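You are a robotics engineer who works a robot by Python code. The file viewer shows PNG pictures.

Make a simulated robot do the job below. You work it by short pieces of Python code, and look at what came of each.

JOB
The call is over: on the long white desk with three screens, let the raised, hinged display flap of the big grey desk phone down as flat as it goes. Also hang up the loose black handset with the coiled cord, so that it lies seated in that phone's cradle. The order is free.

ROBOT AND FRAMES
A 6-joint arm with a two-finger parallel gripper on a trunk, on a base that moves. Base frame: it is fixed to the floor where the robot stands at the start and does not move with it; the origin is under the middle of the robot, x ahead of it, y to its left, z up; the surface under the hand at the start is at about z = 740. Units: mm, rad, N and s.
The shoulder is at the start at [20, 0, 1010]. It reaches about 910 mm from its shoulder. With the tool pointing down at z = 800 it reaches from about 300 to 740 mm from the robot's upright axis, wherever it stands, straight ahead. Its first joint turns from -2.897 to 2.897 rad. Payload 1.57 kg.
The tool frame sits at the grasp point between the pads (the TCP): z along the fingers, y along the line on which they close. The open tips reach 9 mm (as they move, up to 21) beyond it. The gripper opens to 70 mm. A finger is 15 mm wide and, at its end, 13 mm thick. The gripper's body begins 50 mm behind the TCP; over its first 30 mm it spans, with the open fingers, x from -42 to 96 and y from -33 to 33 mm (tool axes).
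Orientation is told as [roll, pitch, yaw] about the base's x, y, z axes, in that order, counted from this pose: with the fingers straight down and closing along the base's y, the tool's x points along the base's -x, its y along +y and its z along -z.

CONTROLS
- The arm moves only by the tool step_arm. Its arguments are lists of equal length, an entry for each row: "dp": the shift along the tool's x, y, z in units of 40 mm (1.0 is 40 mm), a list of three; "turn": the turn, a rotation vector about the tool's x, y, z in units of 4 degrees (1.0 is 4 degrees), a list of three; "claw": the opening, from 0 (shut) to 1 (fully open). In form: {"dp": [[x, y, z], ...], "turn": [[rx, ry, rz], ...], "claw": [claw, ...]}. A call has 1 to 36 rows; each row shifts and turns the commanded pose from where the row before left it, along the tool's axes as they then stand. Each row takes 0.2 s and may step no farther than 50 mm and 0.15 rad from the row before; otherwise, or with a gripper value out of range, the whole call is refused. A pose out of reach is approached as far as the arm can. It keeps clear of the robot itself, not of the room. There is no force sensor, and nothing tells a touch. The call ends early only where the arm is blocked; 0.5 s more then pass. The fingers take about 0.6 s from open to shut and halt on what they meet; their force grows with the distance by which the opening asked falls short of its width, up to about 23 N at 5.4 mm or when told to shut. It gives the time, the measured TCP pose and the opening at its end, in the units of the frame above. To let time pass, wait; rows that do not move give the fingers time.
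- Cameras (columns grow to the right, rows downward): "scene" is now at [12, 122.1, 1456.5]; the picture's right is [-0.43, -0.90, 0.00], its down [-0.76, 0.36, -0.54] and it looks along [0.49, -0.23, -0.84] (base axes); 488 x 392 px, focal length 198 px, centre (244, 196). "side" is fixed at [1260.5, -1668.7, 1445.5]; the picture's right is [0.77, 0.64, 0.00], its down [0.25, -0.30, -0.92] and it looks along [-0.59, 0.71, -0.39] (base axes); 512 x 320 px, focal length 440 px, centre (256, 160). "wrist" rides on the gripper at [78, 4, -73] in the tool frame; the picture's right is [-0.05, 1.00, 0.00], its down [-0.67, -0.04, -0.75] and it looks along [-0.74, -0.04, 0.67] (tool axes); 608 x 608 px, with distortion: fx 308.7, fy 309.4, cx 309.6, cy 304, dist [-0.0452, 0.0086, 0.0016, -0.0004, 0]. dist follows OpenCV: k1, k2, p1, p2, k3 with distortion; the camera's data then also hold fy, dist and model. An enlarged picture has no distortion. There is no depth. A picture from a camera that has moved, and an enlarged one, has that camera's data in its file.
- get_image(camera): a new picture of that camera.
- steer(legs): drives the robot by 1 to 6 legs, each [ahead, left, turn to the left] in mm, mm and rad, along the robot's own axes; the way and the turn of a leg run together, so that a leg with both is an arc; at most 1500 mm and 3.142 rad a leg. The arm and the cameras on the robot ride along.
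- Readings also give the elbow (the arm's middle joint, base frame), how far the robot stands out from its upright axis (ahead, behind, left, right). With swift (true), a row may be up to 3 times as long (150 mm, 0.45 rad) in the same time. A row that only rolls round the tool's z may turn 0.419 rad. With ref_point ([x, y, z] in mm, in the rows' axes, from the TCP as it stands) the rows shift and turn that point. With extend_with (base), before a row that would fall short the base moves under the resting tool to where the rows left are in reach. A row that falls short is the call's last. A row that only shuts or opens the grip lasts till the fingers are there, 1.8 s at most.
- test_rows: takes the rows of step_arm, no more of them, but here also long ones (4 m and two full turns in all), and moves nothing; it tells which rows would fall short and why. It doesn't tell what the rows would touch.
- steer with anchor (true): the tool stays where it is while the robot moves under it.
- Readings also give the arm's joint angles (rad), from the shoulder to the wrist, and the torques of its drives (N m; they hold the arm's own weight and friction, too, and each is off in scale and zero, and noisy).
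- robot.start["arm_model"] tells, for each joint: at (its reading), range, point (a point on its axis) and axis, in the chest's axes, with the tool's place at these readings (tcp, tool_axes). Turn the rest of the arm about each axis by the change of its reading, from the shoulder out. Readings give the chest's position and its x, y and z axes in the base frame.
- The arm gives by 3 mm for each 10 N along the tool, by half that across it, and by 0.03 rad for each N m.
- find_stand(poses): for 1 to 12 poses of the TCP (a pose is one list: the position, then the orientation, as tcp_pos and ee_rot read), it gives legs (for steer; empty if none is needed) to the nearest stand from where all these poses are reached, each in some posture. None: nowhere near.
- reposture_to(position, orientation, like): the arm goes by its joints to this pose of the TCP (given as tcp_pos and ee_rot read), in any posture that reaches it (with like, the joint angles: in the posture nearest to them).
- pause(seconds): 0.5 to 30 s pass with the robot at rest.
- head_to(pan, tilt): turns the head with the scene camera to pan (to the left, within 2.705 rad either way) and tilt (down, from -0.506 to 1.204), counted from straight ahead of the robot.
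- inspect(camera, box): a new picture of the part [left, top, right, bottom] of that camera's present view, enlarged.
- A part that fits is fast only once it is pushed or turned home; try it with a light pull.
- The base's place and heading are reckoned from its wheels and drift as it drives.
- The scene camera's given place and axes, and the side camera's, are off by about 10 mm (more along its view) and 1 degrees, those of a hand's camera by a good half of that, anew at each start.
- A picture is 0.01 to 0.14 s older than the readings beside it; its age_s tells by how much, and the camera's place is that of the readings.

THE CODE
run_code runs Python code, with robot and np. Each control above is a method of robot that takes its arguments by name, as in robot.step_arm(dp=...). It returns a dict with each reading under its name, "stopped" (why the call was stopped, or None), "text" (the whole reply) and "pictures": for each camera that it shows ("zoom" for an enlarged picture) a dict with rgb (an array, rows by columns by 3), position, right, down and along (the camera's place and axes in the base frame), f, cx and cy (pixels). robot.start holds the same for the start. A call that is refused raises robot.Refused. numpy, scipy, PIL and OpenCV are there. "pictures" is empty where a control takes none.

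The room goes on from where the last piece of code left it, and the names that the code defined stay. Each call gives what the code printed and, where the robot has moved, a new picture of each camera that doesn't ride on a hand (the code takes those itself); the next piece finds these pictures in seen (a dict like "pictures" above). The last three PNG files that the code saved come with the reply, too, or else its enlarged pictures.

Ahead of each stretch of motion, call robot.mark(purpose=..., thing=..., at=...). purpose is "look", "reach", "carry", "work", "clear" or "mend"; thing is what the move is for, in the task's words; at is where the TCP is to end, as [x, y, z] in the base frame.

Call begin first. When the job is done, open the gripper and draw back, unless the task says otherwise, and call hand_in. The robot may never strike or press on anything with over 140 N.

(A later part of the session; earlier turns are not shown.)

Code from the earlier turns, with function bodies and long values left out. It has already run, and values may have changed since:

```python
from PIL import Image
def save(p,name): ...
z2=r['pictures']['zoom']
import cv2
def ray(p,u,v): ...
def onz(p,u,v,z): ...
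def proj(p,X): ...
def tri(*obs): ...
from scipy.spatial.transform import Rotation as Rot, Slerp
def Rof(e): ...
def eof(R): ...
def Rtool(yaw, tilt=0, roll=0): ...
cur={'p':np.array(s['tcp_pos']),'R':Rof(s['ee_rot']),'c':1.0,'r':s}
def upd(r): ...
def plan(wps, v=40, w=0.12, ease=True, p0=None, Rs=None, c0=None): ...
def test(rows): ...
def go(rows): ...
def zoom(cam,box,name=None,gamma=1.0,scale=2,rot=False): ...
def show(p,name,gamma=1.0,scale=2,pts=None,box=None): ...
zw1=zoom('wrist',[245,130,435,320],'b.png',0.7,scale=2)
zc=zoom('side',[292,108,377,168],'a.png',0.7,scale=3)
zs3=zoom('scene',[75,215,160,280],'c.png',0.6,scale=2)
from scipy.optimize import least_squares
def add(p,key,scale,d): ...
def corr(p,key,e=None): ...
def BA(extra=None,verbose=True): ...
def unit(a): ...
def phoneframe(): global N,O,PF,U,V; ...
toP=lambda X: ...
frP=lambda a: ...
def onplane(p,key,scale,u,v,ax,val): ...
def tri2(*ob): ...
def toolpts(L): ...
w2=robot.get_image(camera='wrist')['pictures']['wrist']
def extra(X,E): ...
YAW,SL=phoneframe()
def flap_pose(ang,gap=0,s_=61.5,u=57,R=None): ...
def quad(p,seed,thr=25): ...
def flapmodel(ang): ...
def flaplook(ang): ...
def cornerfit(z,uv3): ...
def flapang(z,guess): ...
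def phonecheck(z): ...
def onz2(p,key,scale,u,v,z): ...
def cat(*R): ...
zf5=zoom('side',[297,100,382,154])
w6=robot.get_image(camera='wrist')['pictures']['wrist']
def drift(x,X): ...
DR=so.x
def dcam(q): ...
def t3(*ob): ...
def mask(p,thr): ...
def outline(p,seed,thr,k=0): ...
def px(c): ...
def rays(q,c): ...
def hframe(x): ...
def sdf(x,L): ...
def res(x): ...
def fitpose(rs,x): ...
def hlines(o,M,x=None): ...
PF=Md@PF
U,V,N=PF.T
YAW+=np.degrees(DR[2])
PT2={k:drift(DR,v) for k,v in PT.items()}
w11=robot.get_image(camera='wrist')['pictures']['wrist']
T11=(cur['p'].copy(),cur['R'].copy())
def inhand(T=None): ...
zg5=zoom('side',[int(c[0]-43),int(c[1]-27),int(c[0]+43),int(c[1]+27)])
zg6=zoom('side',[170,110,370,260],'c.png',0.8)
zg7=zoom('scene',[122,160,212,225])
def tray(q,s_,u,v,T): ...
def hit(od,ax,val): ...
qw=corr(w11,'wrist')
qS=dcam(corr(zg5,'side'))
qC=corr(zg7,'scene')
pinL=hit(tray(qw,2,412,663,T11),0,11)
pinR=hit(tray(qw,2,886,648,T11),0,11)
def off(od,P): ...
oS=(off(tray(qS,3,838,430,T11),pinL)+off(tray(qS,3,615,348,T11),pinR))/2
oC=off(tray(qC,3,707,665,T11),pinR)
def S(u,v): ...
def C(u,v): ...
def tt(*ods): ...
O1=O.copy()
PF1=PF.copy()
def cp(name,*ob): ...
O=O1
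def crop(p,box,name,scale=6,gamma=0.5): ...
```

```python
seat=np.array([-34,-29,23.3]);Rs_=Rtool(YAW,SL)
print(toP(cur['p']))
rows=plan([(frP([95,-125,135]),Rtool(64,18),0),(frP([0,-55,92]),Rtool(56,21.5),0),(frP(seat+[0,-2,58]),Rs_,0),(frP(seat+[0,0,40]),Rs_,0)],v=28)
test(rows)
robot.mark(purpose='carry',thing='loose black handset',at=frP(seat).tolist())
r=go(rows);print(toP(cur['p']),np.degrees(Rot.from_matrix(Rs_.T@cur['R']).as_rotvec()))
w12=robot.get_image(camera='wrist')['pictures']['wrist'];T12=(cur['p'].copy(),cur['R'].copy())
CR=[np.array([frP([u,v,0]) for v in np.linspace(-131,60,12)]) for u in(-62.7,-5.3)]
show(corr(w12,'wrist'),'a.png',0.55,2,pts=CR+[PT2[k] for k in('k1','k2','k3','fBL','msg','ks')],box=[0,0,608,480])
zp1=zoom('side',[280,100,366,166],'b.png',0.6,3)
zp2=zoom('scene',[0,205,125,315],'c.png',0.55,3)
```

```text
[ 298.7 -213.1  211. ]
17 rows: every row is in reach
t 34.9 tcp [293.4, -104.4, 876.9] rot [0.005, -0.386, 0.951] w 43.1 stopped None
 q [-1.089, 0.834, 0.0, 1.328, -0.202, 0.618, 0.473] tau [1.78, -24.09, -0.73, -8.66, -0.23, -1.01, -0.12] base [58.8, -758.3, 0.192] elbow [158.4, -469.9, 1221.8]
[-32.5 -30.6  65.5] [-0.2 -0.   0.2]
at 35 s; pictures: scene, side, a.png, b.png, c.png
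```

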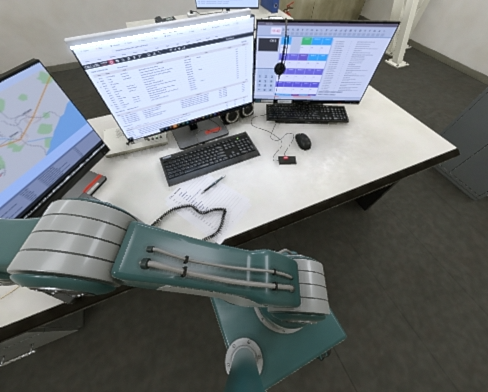

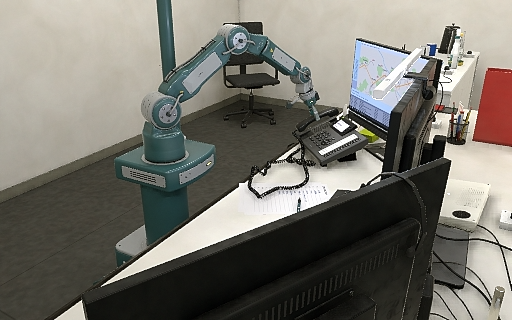

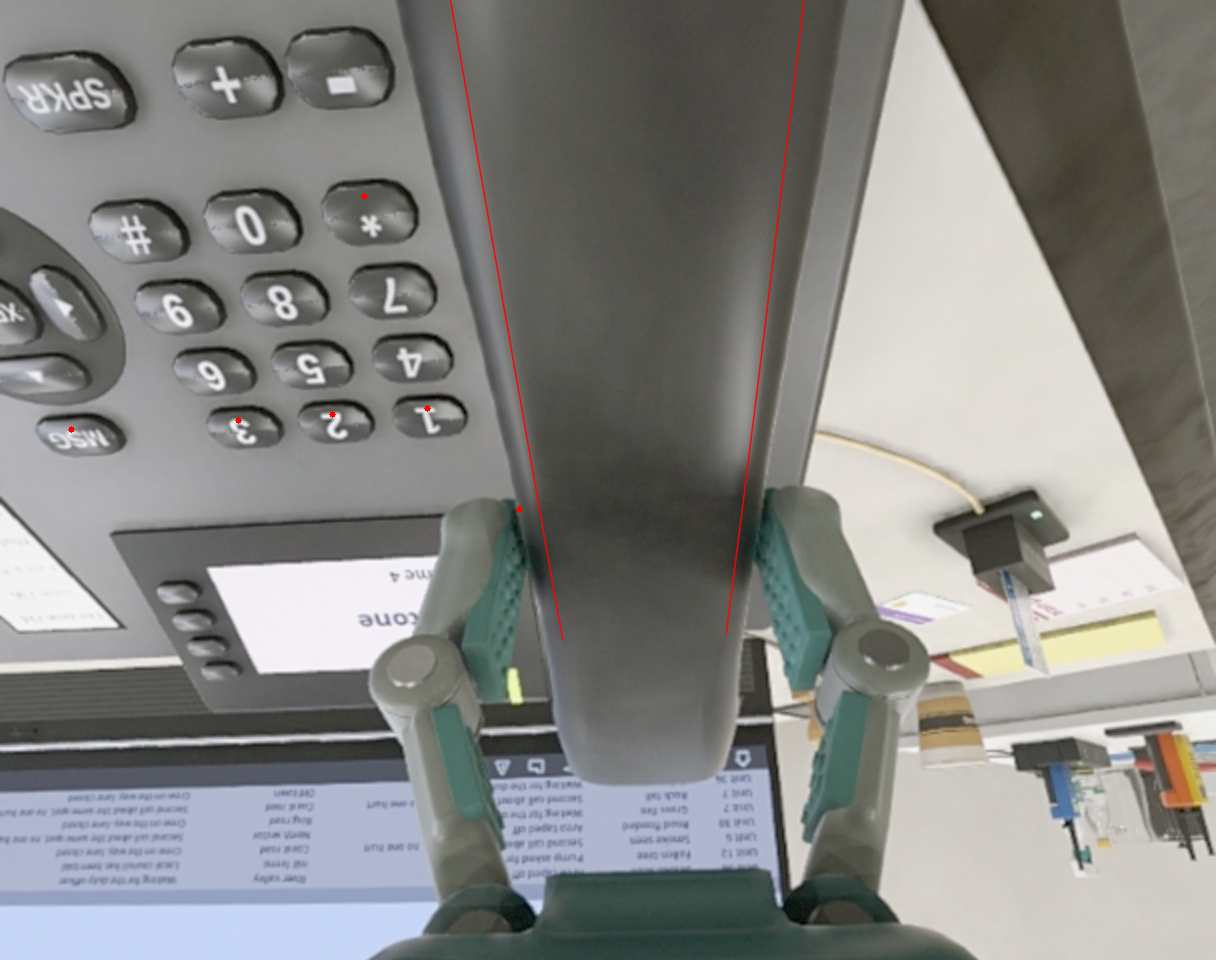

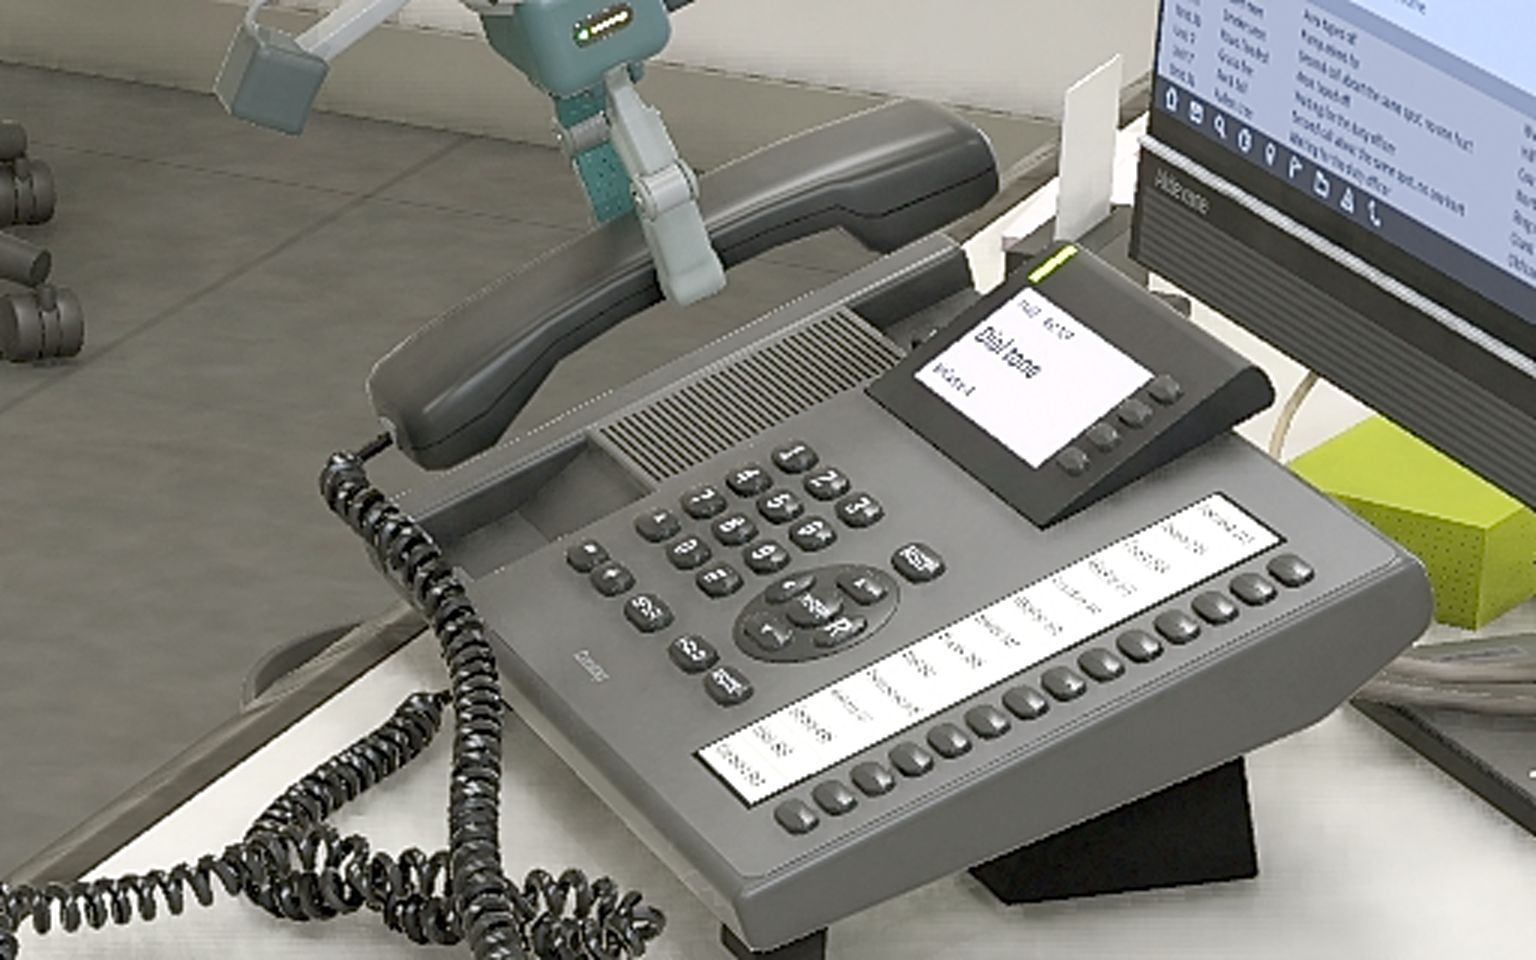

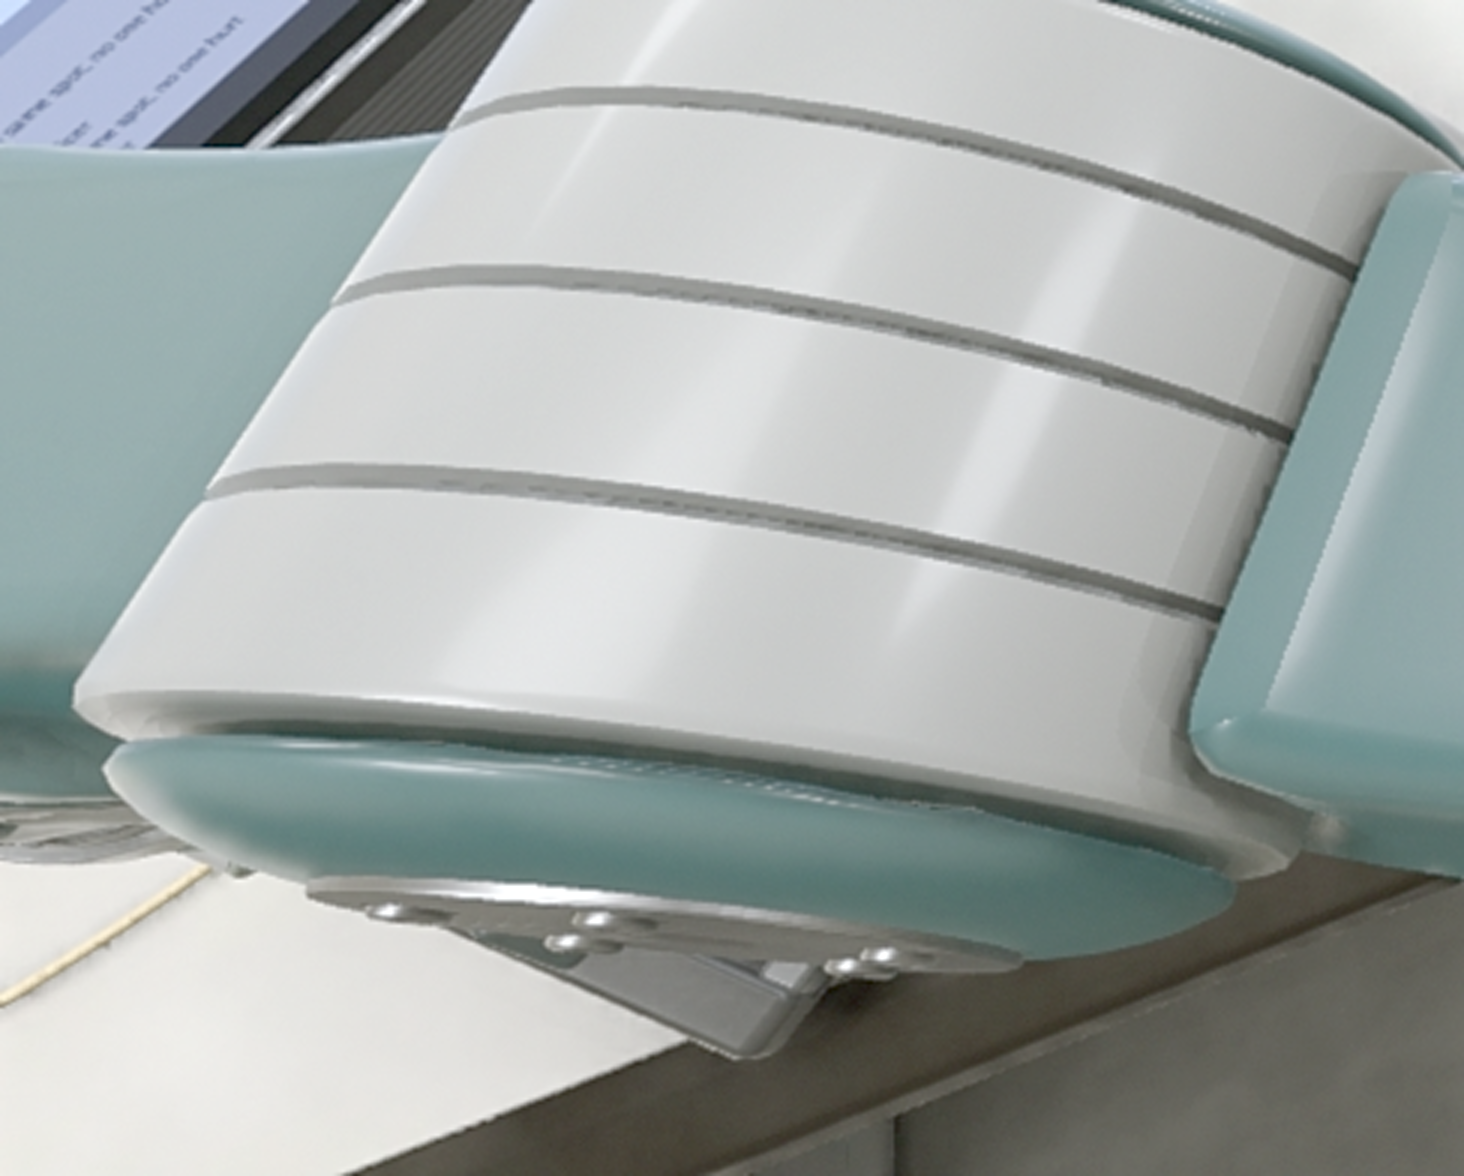

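```python
PL={k:toP(v) for k,v in PT2.items()}
fm,led=flapmodel(13)
def flapL(ang,k):
    a=np.radians(ang-45);M=np.array([[1,0,0],[0,np.cos(a),-np.sin(a)],[0,np.sin(a),np.cos(a)]]);h=np.array([0,0,1.]);return h+M@(PL[k]-h)
PL['dBRf']=flapL(13,'dBR');PL['dTRf']=flapL(13,'dTR')
def pnp(w,F,T):
    q=corr(w,'wrist')
    def f(x):
        Rm=Rot.from_rotvec(x[3:]).as_matrix();c=seat
        return np.concatenate([proj(q,frP(Rm@(PL[k]-c)+c+x[:3]))-px(uv) for k,uv in F.items()]+[x[:3]/5,x[3:]/0.008])
    so=least_squares(f,np.zeros(6));x=so.x;Rm=Rot.from_rotvec(x[3:]).as_matrix()
    print('phone shift',x[:3],np.degrees(x[3:]),'rms',np.sqrt((so.fun[:-6]**2).mean()))
    tp=Rm.T@(toP(T[0])-seat-x[:3])+seat;Rt=Rm.T@PF.T@T[1]
    return tp,Rt,x
tp,Rt,xs=pnp(w12,{'k1':(430,418),'k2':(336,424),'k3':(244,430),'ks':(370,216),'k0':(252,225),'kh':(137,234),'km':(341,74),'msg':(80,438),'fBR':(111,533),'lBL':(119,628),'lBR':(17,632),'dBRf':(208,567),'dTRf':(259,673)},T12)
print('tcp in phone',tp,Rt.round(3).tolist())
q=corr(w12,'wrist')
for L,R_,z in[((398,0),(847,0),13),((440,190),(816,190),11),((490,380),(783,380),10),((545,650),(743,650),13),((554,720),(738,715),20)]:
    a=hit(tray(q,2,*L,T12),2,z);b=hit(tray(q,2,*R_,T12),2,z);m=(a+b)/2;print(m,round(b[1]-a[1],1),'in phone',tp+Rt@m)
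qs2=dcam(corr(zp1,'side'))
def sP(u,v,uu):
    o,d=ray(qs2,(u+.5)/3-.5,(v+.5)/3-.5);o=toP(o);d=PF.T@d;return o+d*(uu-o[0])/d[0]
print('key1',sP(796,454,17.5),PL['k1'],'gBL',sP(592,430,-62.7))
for n,uv,uu in[('plug',(392,433),-33),('mouth bot',(440,470),-15),('mouth ramp',(492,445),-15),('ramp top',(560,360),-16),('step top',(838,226),-15),('step bot',(882,254),-15),('ear bot',(993,203),-15),('tip',(700,297),-2)]: print(n,sP(*uv,uu))
```

```text
phone shift [ 1.   4.4 -2.1] [-0.1 -0.2 -0.3] rms 0.3865789404803083
tcp in phone [-33.3 -35.1  67.7] [[0.003, -1.0, -0.008], [-1.0, -0.003, 0.003], [-0.003, 0.008, -1.0]]
[74.4 -0.3 13. ] 45.1 in phone [ -32.9 -109.5   54.4]
[58.  -0.3 11. ] 43.8 in phone [-32.9 -93.1  56.5]
[34.6  0.2 10. ] 41.6 in phone [-33.4 -69.7  57.6]
[-30.9   0.5  13. ] 44.1 in phone [-34.   -4.1  54.8]
[-70.1   0.7  20. ] 51.1 in phone [-34.4  35.   47.9]
key1 [ 17.5 -31.9   1.3] [ 17.5 -32.1   1.1] gBL [-62.7 -68.   -1.8]
plug [ -33.  -132.    41.4]
mouth bot [ -15.  -126.1   32.2]
mouth ramp [ -15.  -108.9   32. ]
ramp top [-16.  -80.6  46.8]
step top [-15.   11.7  46.5]
step bot [-15.   21.6  31.8]
ear bot [-15.   58.6  30.7]
tip [ -2.  -38.1  51.8]
at 35 s; pictures: none, as the robot has not moved
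```

```python
p0=cur['p'].copy();Rn=Rot.from_rotvec(N*np.radians(-0.5)).as_matrix()@cur['R']
pa=p0+PF@[-0.4,6.3,-20];pb=p0+PF@[-0.4,6.3,-35];pc=p0+PF@[-0.4,6.0,-44]
rows=cat(plan([(pa,Rn,0),(pb,Rn,0)],v=10),plan([(pc,Rn,0)],v=3.5,ease=False,p0=pb,Rs=Rn))
robot.mark(purpose='carry',thing='loose black handset',at=pc.tolist())
r=go(rows);print(toP(cur['p']),toP(pc))
w13=robot.get_image(camera='wrist')['pictures']['wrist'];T13=(cur['p'].copy(),cur['R'].copy())
show(corr(w13,'wrist'),'a.png',0.55,2,box=[0,0,608,480])
zp3=zoom('side',[285,107,356,161],'b.png',0.6,3)
```

```text
t 36.7 tcp [305.7, -86.0, 839.5] rot [0.005, -0.387, 0.942] w 43.1 stopped None
 q [-1.079, 0.953, 0.0, 1.215, -0.204, 0.613, 0.475] tau [0.82, -22.0, -0.92, -7.88, -0.31, -1.23, -0.02] base [58.8, -758.3, 0.192] elbow [166.2, -450.5, 1190.3]
[-33.2 -24.2  22.6] [-32.9 -24.6  21.5]
at 37 s; pictures: scene, side, a.png, b.png
```

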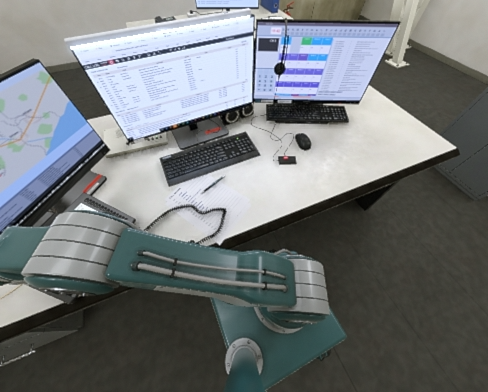

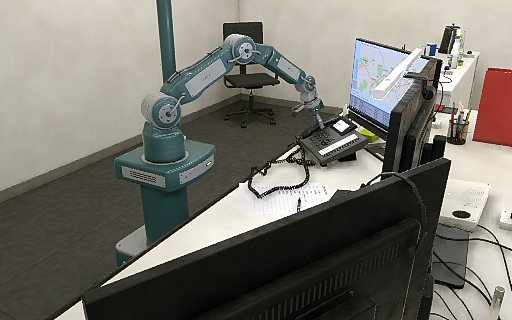

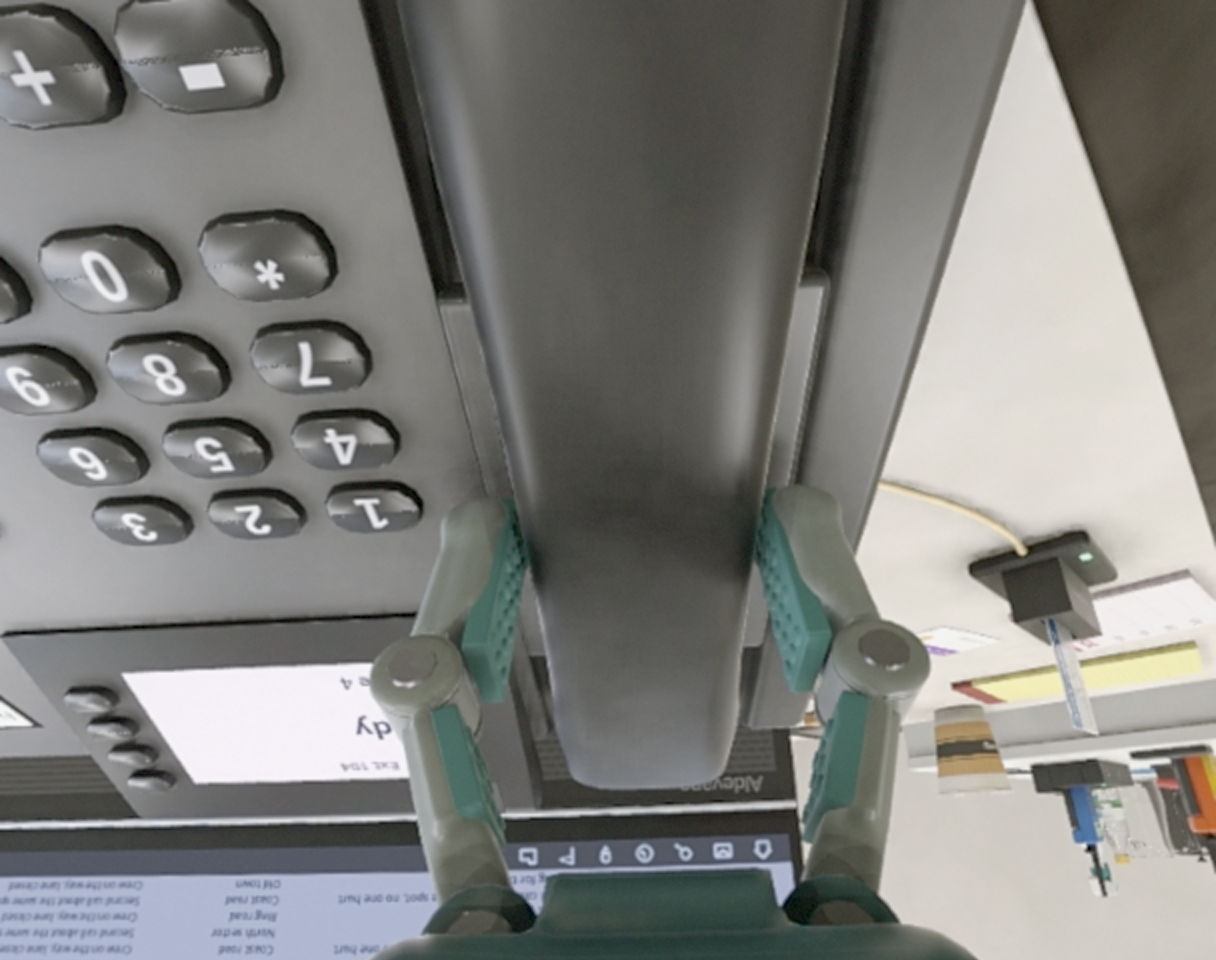

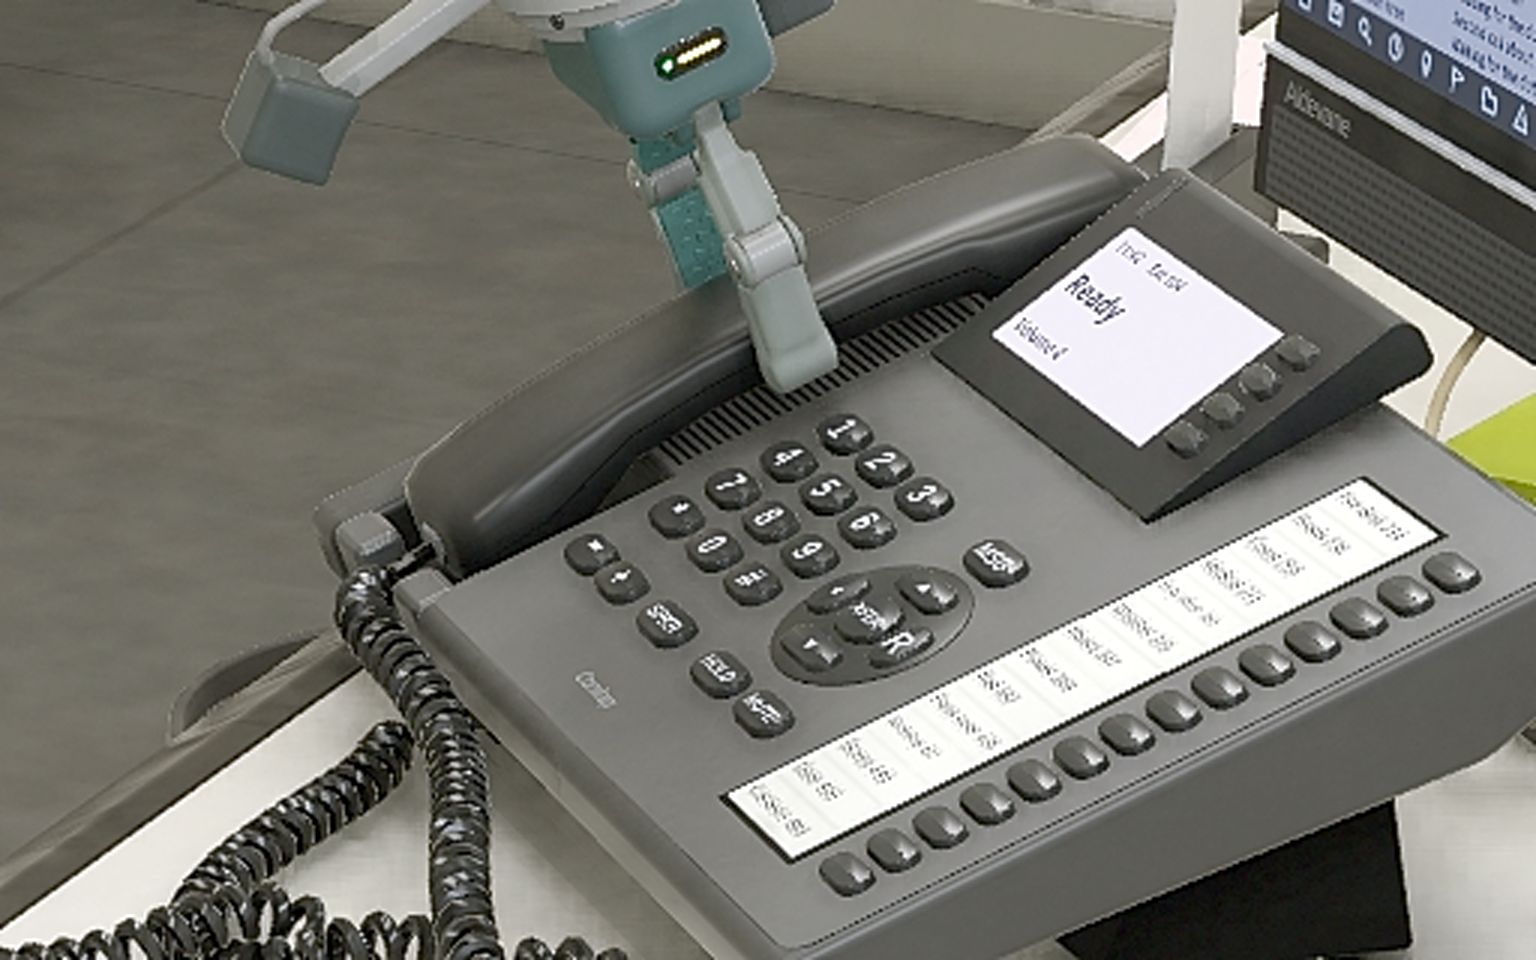

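```python
qs2=dcam(corr(zp3,'side'))
print('key1',sP(846,432,17.5),PL['k1'],'lBL',sP(1364,478,PL['lBL'][0]),PL['lBL'])
for n,uv,uu in[('plug',(428,549),-33),('tip',(808,385),-2),('seam step',(968,268),-11),('seam ramp',(630,434),-12)]: print(n,sP(*uv,uu))
tp,Rt,xs=pnp(w13,{'k1':(373,511),'k2':(254,518),'k3':(141,525),'ks':(268,262),'k0':(106,276),'km':(200,58),'fBR':(5,636),'lBL':(37,726),'dBRf':(121,673),'dTRf':(192,783)},T13)
print(tp,Rt.round(3).tolist())
```

```text
key1 [ 17.5 -32.1   1. ] [ 17.5 -32.1   1.1] lBL [149.   42.3   0.1] [149.   42.2   0.1]
plug [ -33.  -127.4   -3. ]
tip [ -2.  -31.9   7. ]
seam step [-11.   17.7  11.7]
seam ramp [-12.  -75.   11.4]
phone shift [ 1.7  4.5 -0.4] [ 0.1  0.1 -0.3] rms 0.6471377425510962
[-34.8 -28.6  22.9] [[-0.007, -1.0, 0.001], [-1.0, 0.007, 0.0], [-0.0, -0.001, -1.0]]
at 37 s; pictures: none, as the robot has not moved
```

```python
p0=cur['p'].copy();R_=cur['R'].copy()
p1=p0-1.0*N;p2=p1+25*N;p3=p1+135*N+np.array([-10,-25,0])
ra=plan([(p1,R_,0)],v=3,ease=False)
rb=dict(dp=[[0,0,0]],turn=[[0,0,0]],claw=[0.8])
rc=plan([(p2,R_,0.8)],v=13,ease=False,p0=p1,c0=0.8)
rd=plan([(p3,R_,1.0)],v=35,p0=p2,c0=0.8)
robot.mark(purpose='clear',thing='loose black handset',at=p3.tolist())
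r=go(cat(ra,rb,rc,rd))
w14=robot.get_image(camera='wrist')['pictures']['wrist'];T14=(cur['p'].copy(),cur['R'].copy())
show(corr(w14,'wrist'),'a.png',0.55,2,box=[0,0,608,480])
zp4=zoom('side',[285,107,371,161],'b.png',0.6,3)
zp5=zoom('side',[170,110,370,260],'c.png',0.8)
```

```text
t 39.2 tcp [266.3, -149.3, 961.7] rot [0.006, -0.388, 0.942] w 68.5 stopped None
 q [-1.112, 0.592, 0.0, 1.506, -0.202, 0.684, 0.496] tau [1.7, -20.8, -0.98, -8.05, -0.06, -0.63, -0.14] base [58.7, -758.3, 0.192] elbow [137.6, -529.7, 1287.6]
at 39 s; pictures: scene, side, a.png, b.png, c.png
```

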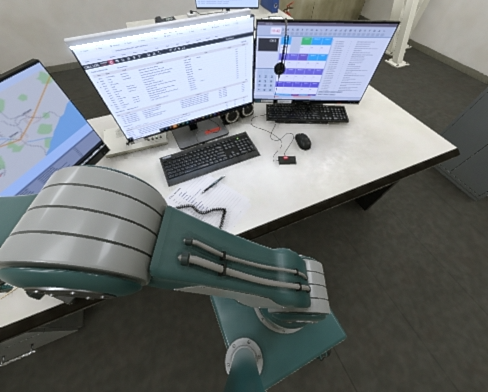

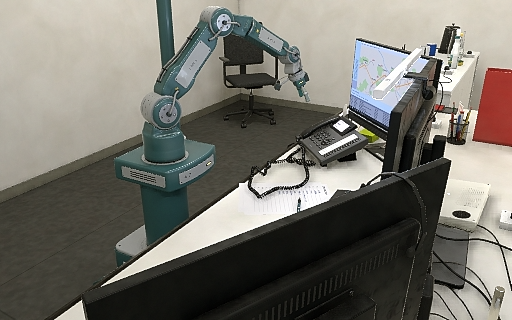

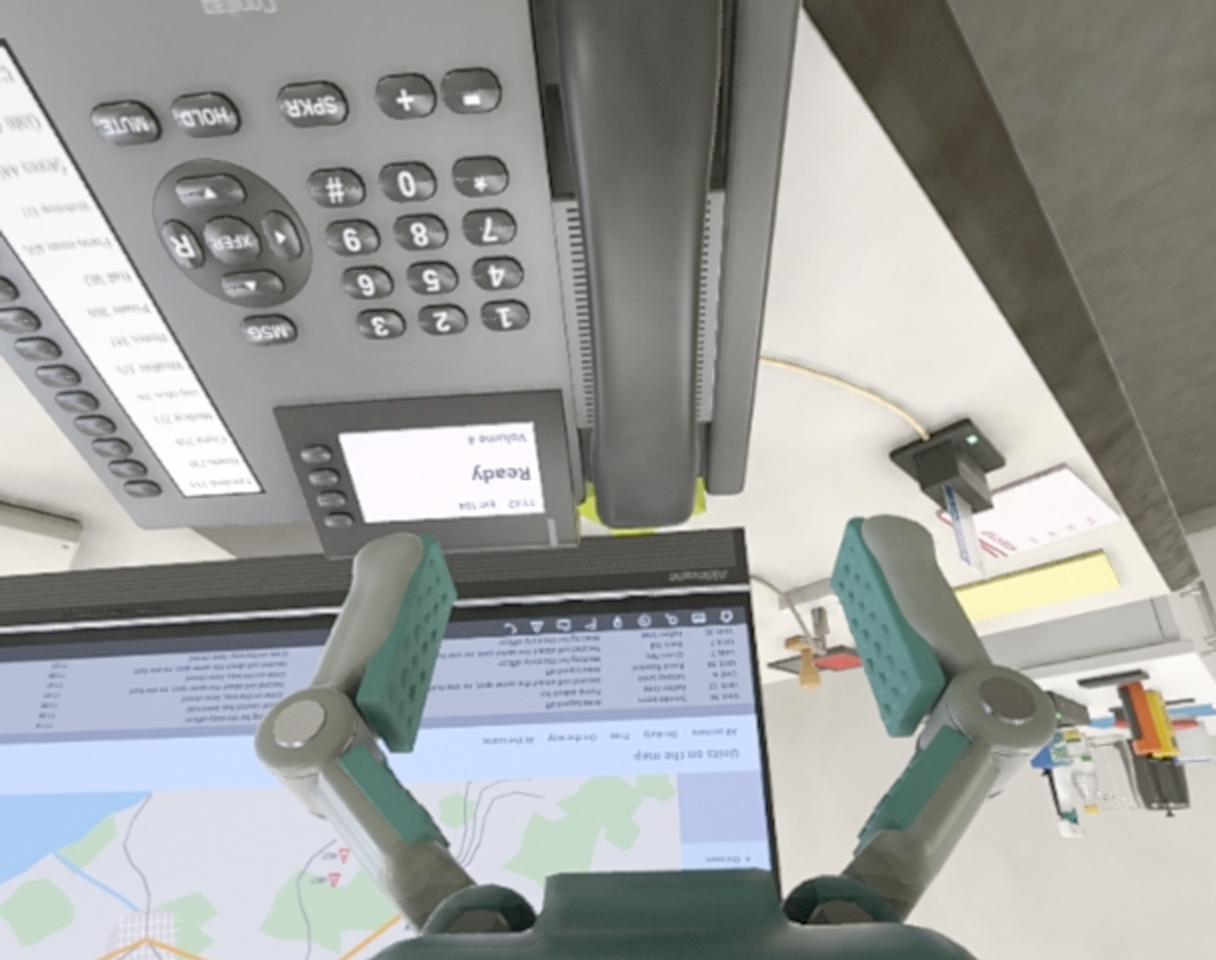

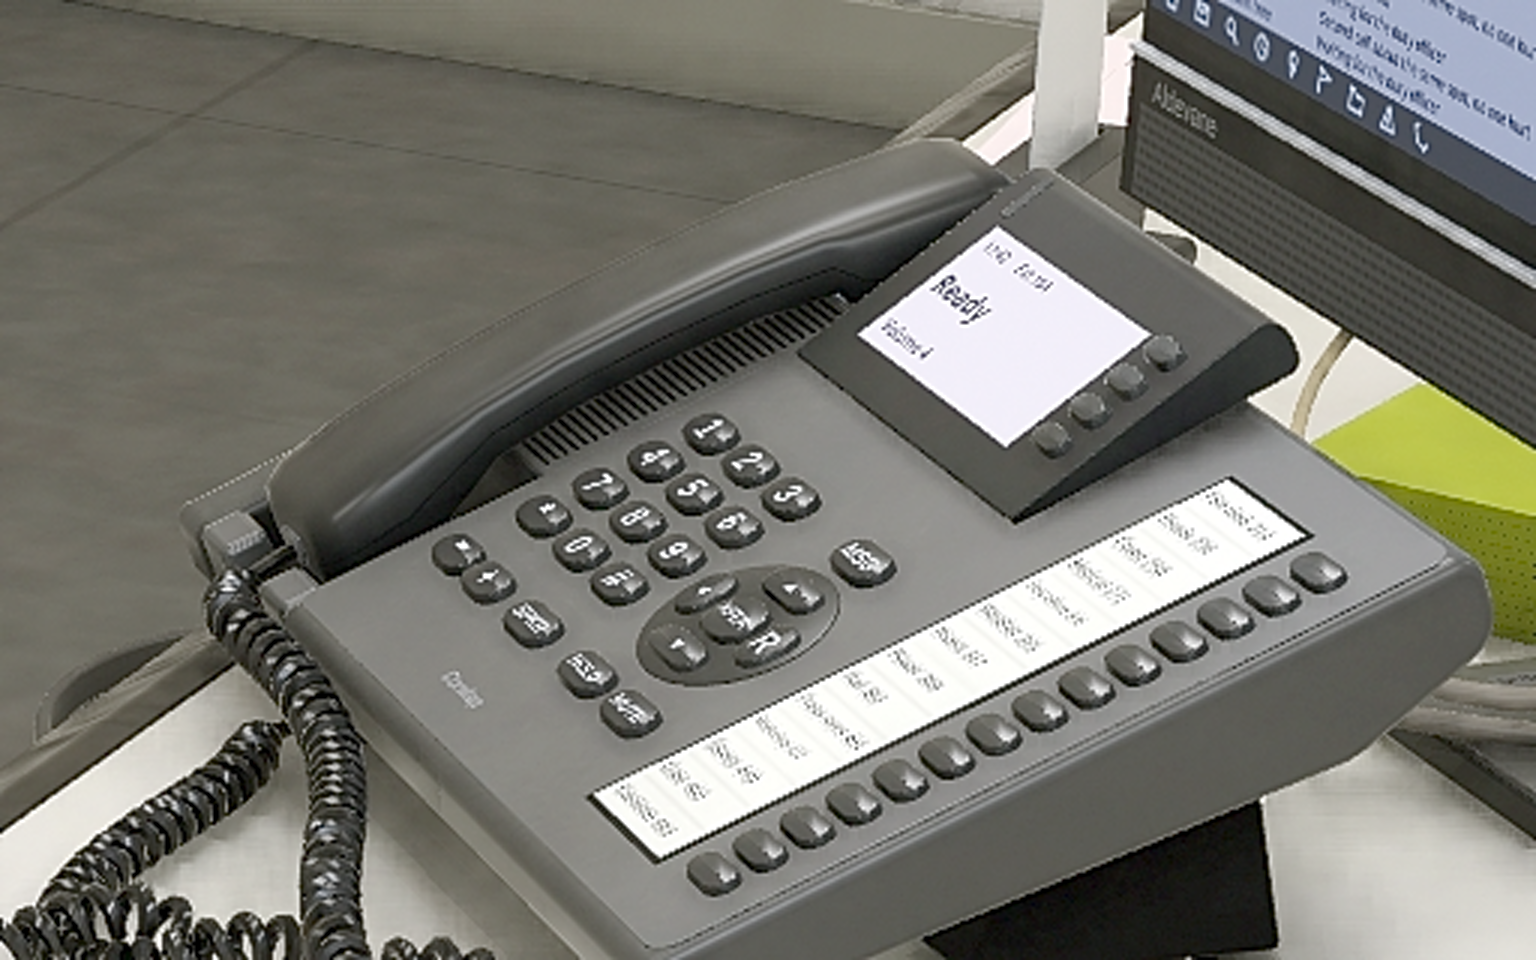

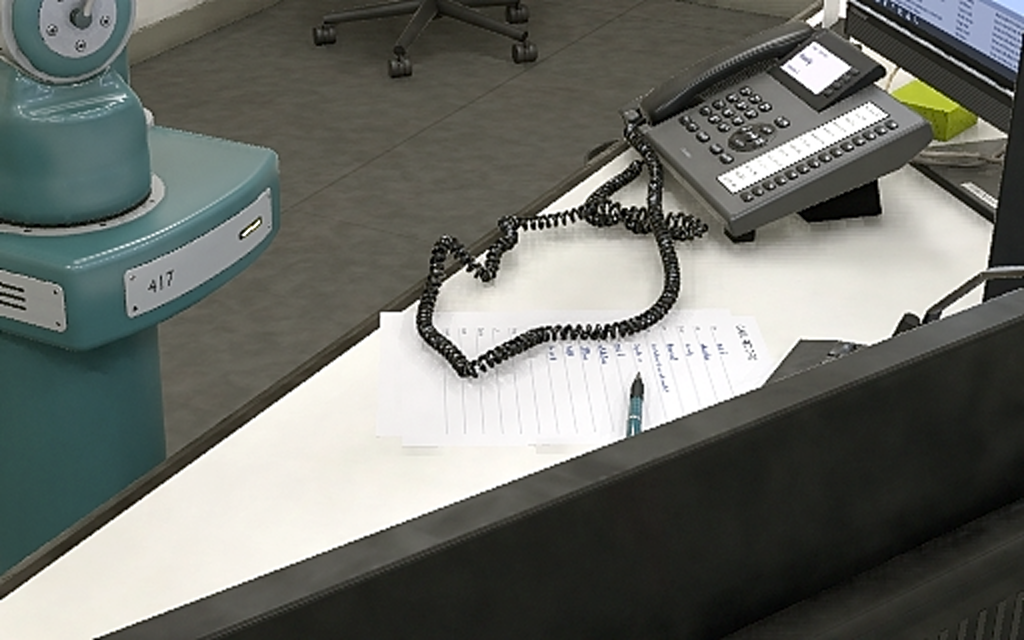

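```python
qs2=dcam(corr(zp4,'side'))
for n,uv,uu in[('plug',(289,549),-33),('seam step',(833,269),-11),('seam ramp',(494,435),-12)]: print(n,sP(*uv,uu))
qz=corr(zp5,'side');print('paper corner moved',onz(qz,*px((380,312)),739)-onz(corr(zg6,'side'),*px((368,319)),739),'from start',onz(qz,*px((380,312)),739)-onz(corr(z2,'side'),247,74,739))
print('pen tip moved',onz(qz,*px((640,372)),742)-onz(corr(z2,'side'),381,101,742))
r=robot.pause(seconds=2);upd(r)
zp6=zoom('side',[285,107,371,161]);d=np.abs(zp6['rgb'].astype(float)-zp4['rgb']).mean(2);print('diff',d.mean(),np.percentile(d,99.5))
zf6=zoom('side',[297,100,382,154]);print(flapang(zf6,13),phonecheck(zf6))
crop(zp6,[50,30,350,220],'a.png',5,0.55)
zw=zoom('wrist',[200,0,420,290],'b.png',0.5,2)
zt=zoom('scene',[150,110,330,240],'c.png',0.8)
```

```text
plug [ -33.  -128.7   -2.4]
seam step [-11.   17.3  11.7]
seam ramp [-12.  -75.6  11.4]
paper corner moved [-1.2 16.4  0. ] from start [-0.6 17.7  0. ]
pen tip moved [2.1 4.6 0. ]
t 41.2 tcp [266.7, -149.4, 962.0] rot [0.006, -0.388, 0.942] w 68.5 stopped None
 q [-1.112, 0.592, 0.0, 1.506, -0.202, 0.684, 0.496] tau [1.0, -20.22, -0.47, -8.08, -0.2, -0.71, -0.07] base [58.8, -758.3, 0.192] elbow [137.6, -529.7, 1287.6]
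diff 0.7956888834635416 2.6666666666666665
(np.float64(14.5), np.float64(0.2), array([314.7, 152.5], dtype=float32)) [[-0.96, -0.05], [-1.37, -0.03], [-0.27, -0.24]]
at 41 s; pictures: scene, side, a.png, b.png, c.png
```

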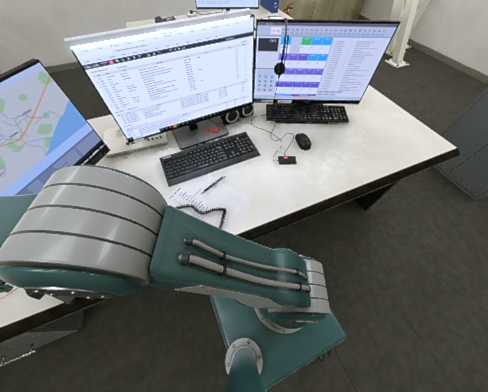

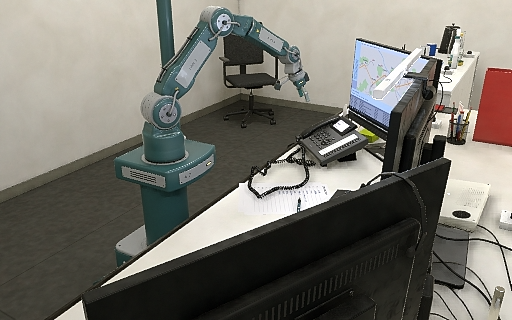

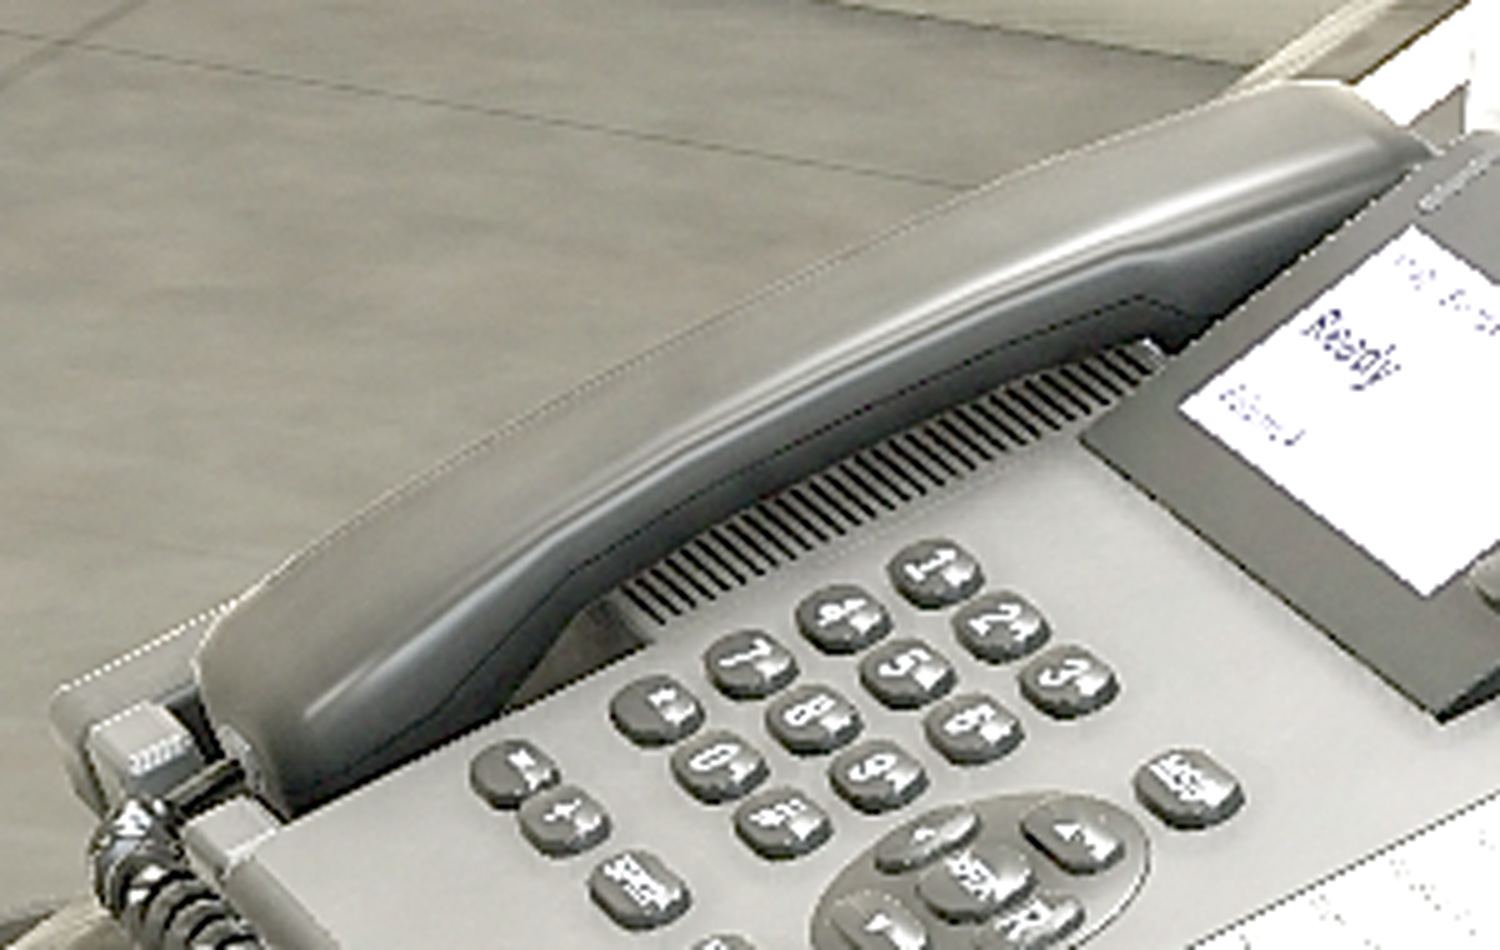

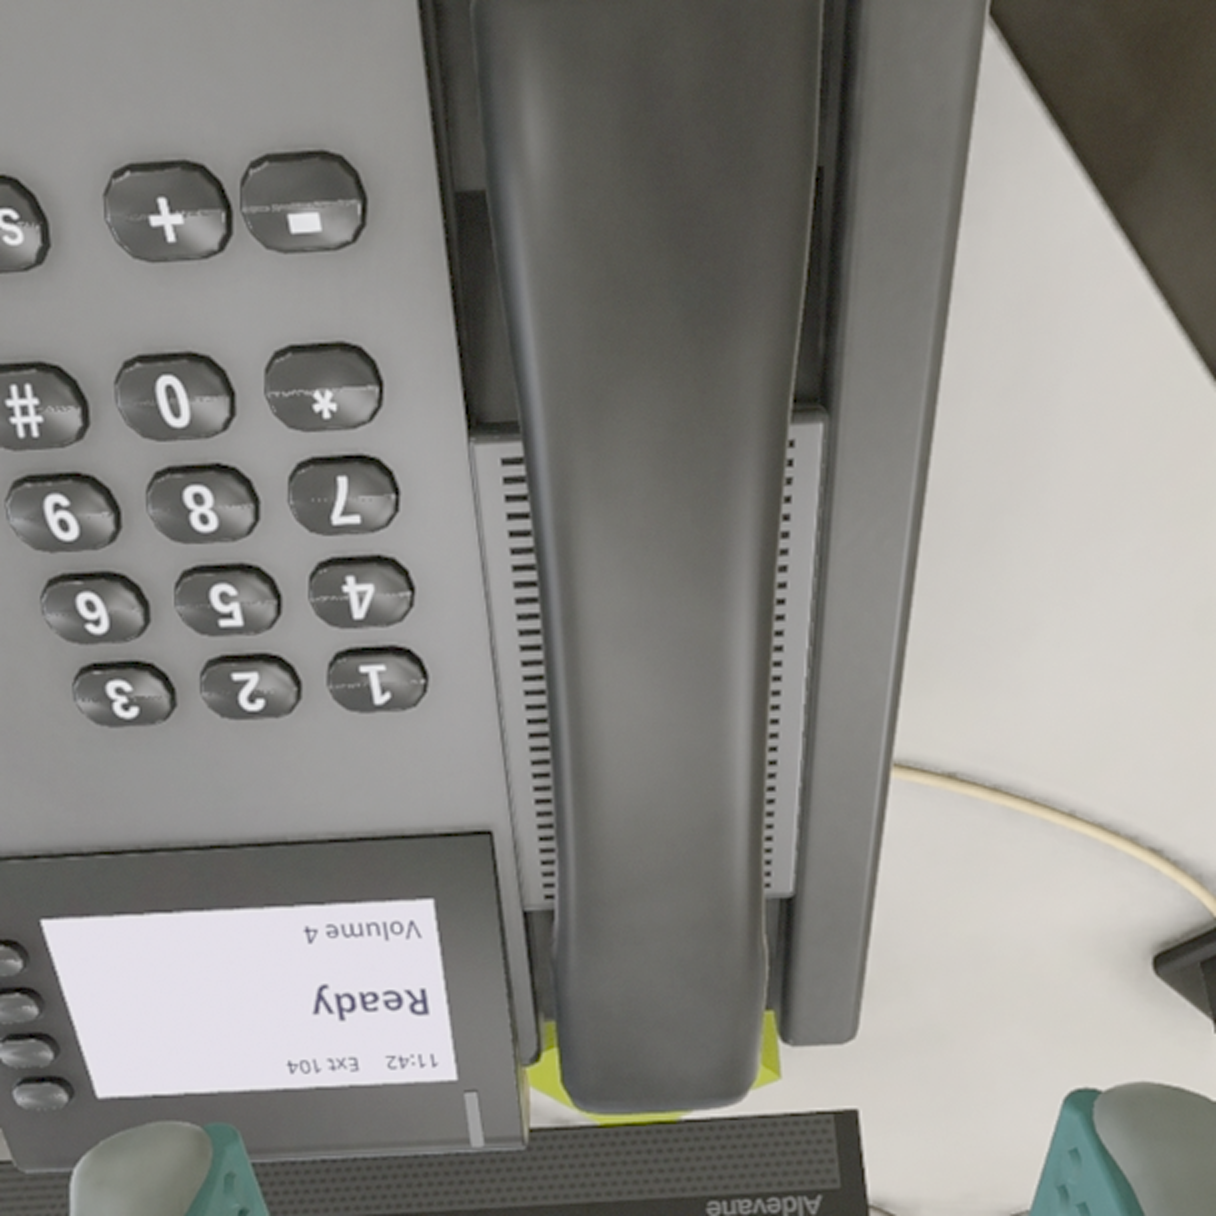

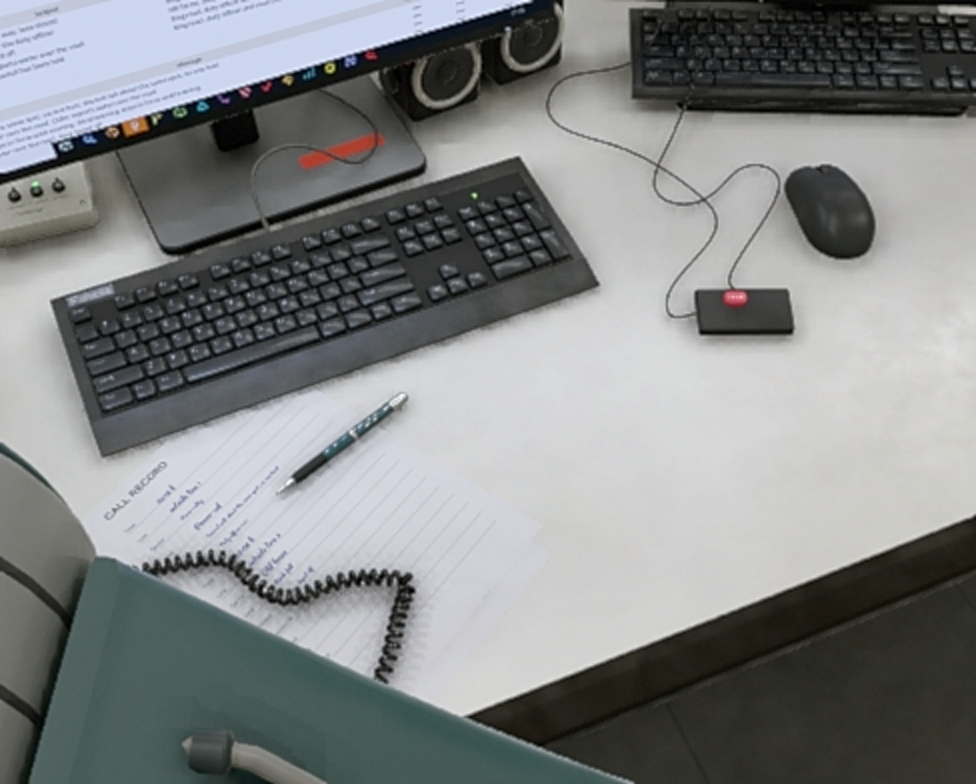

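Request:
hand_in()

```text
Handed in.
```

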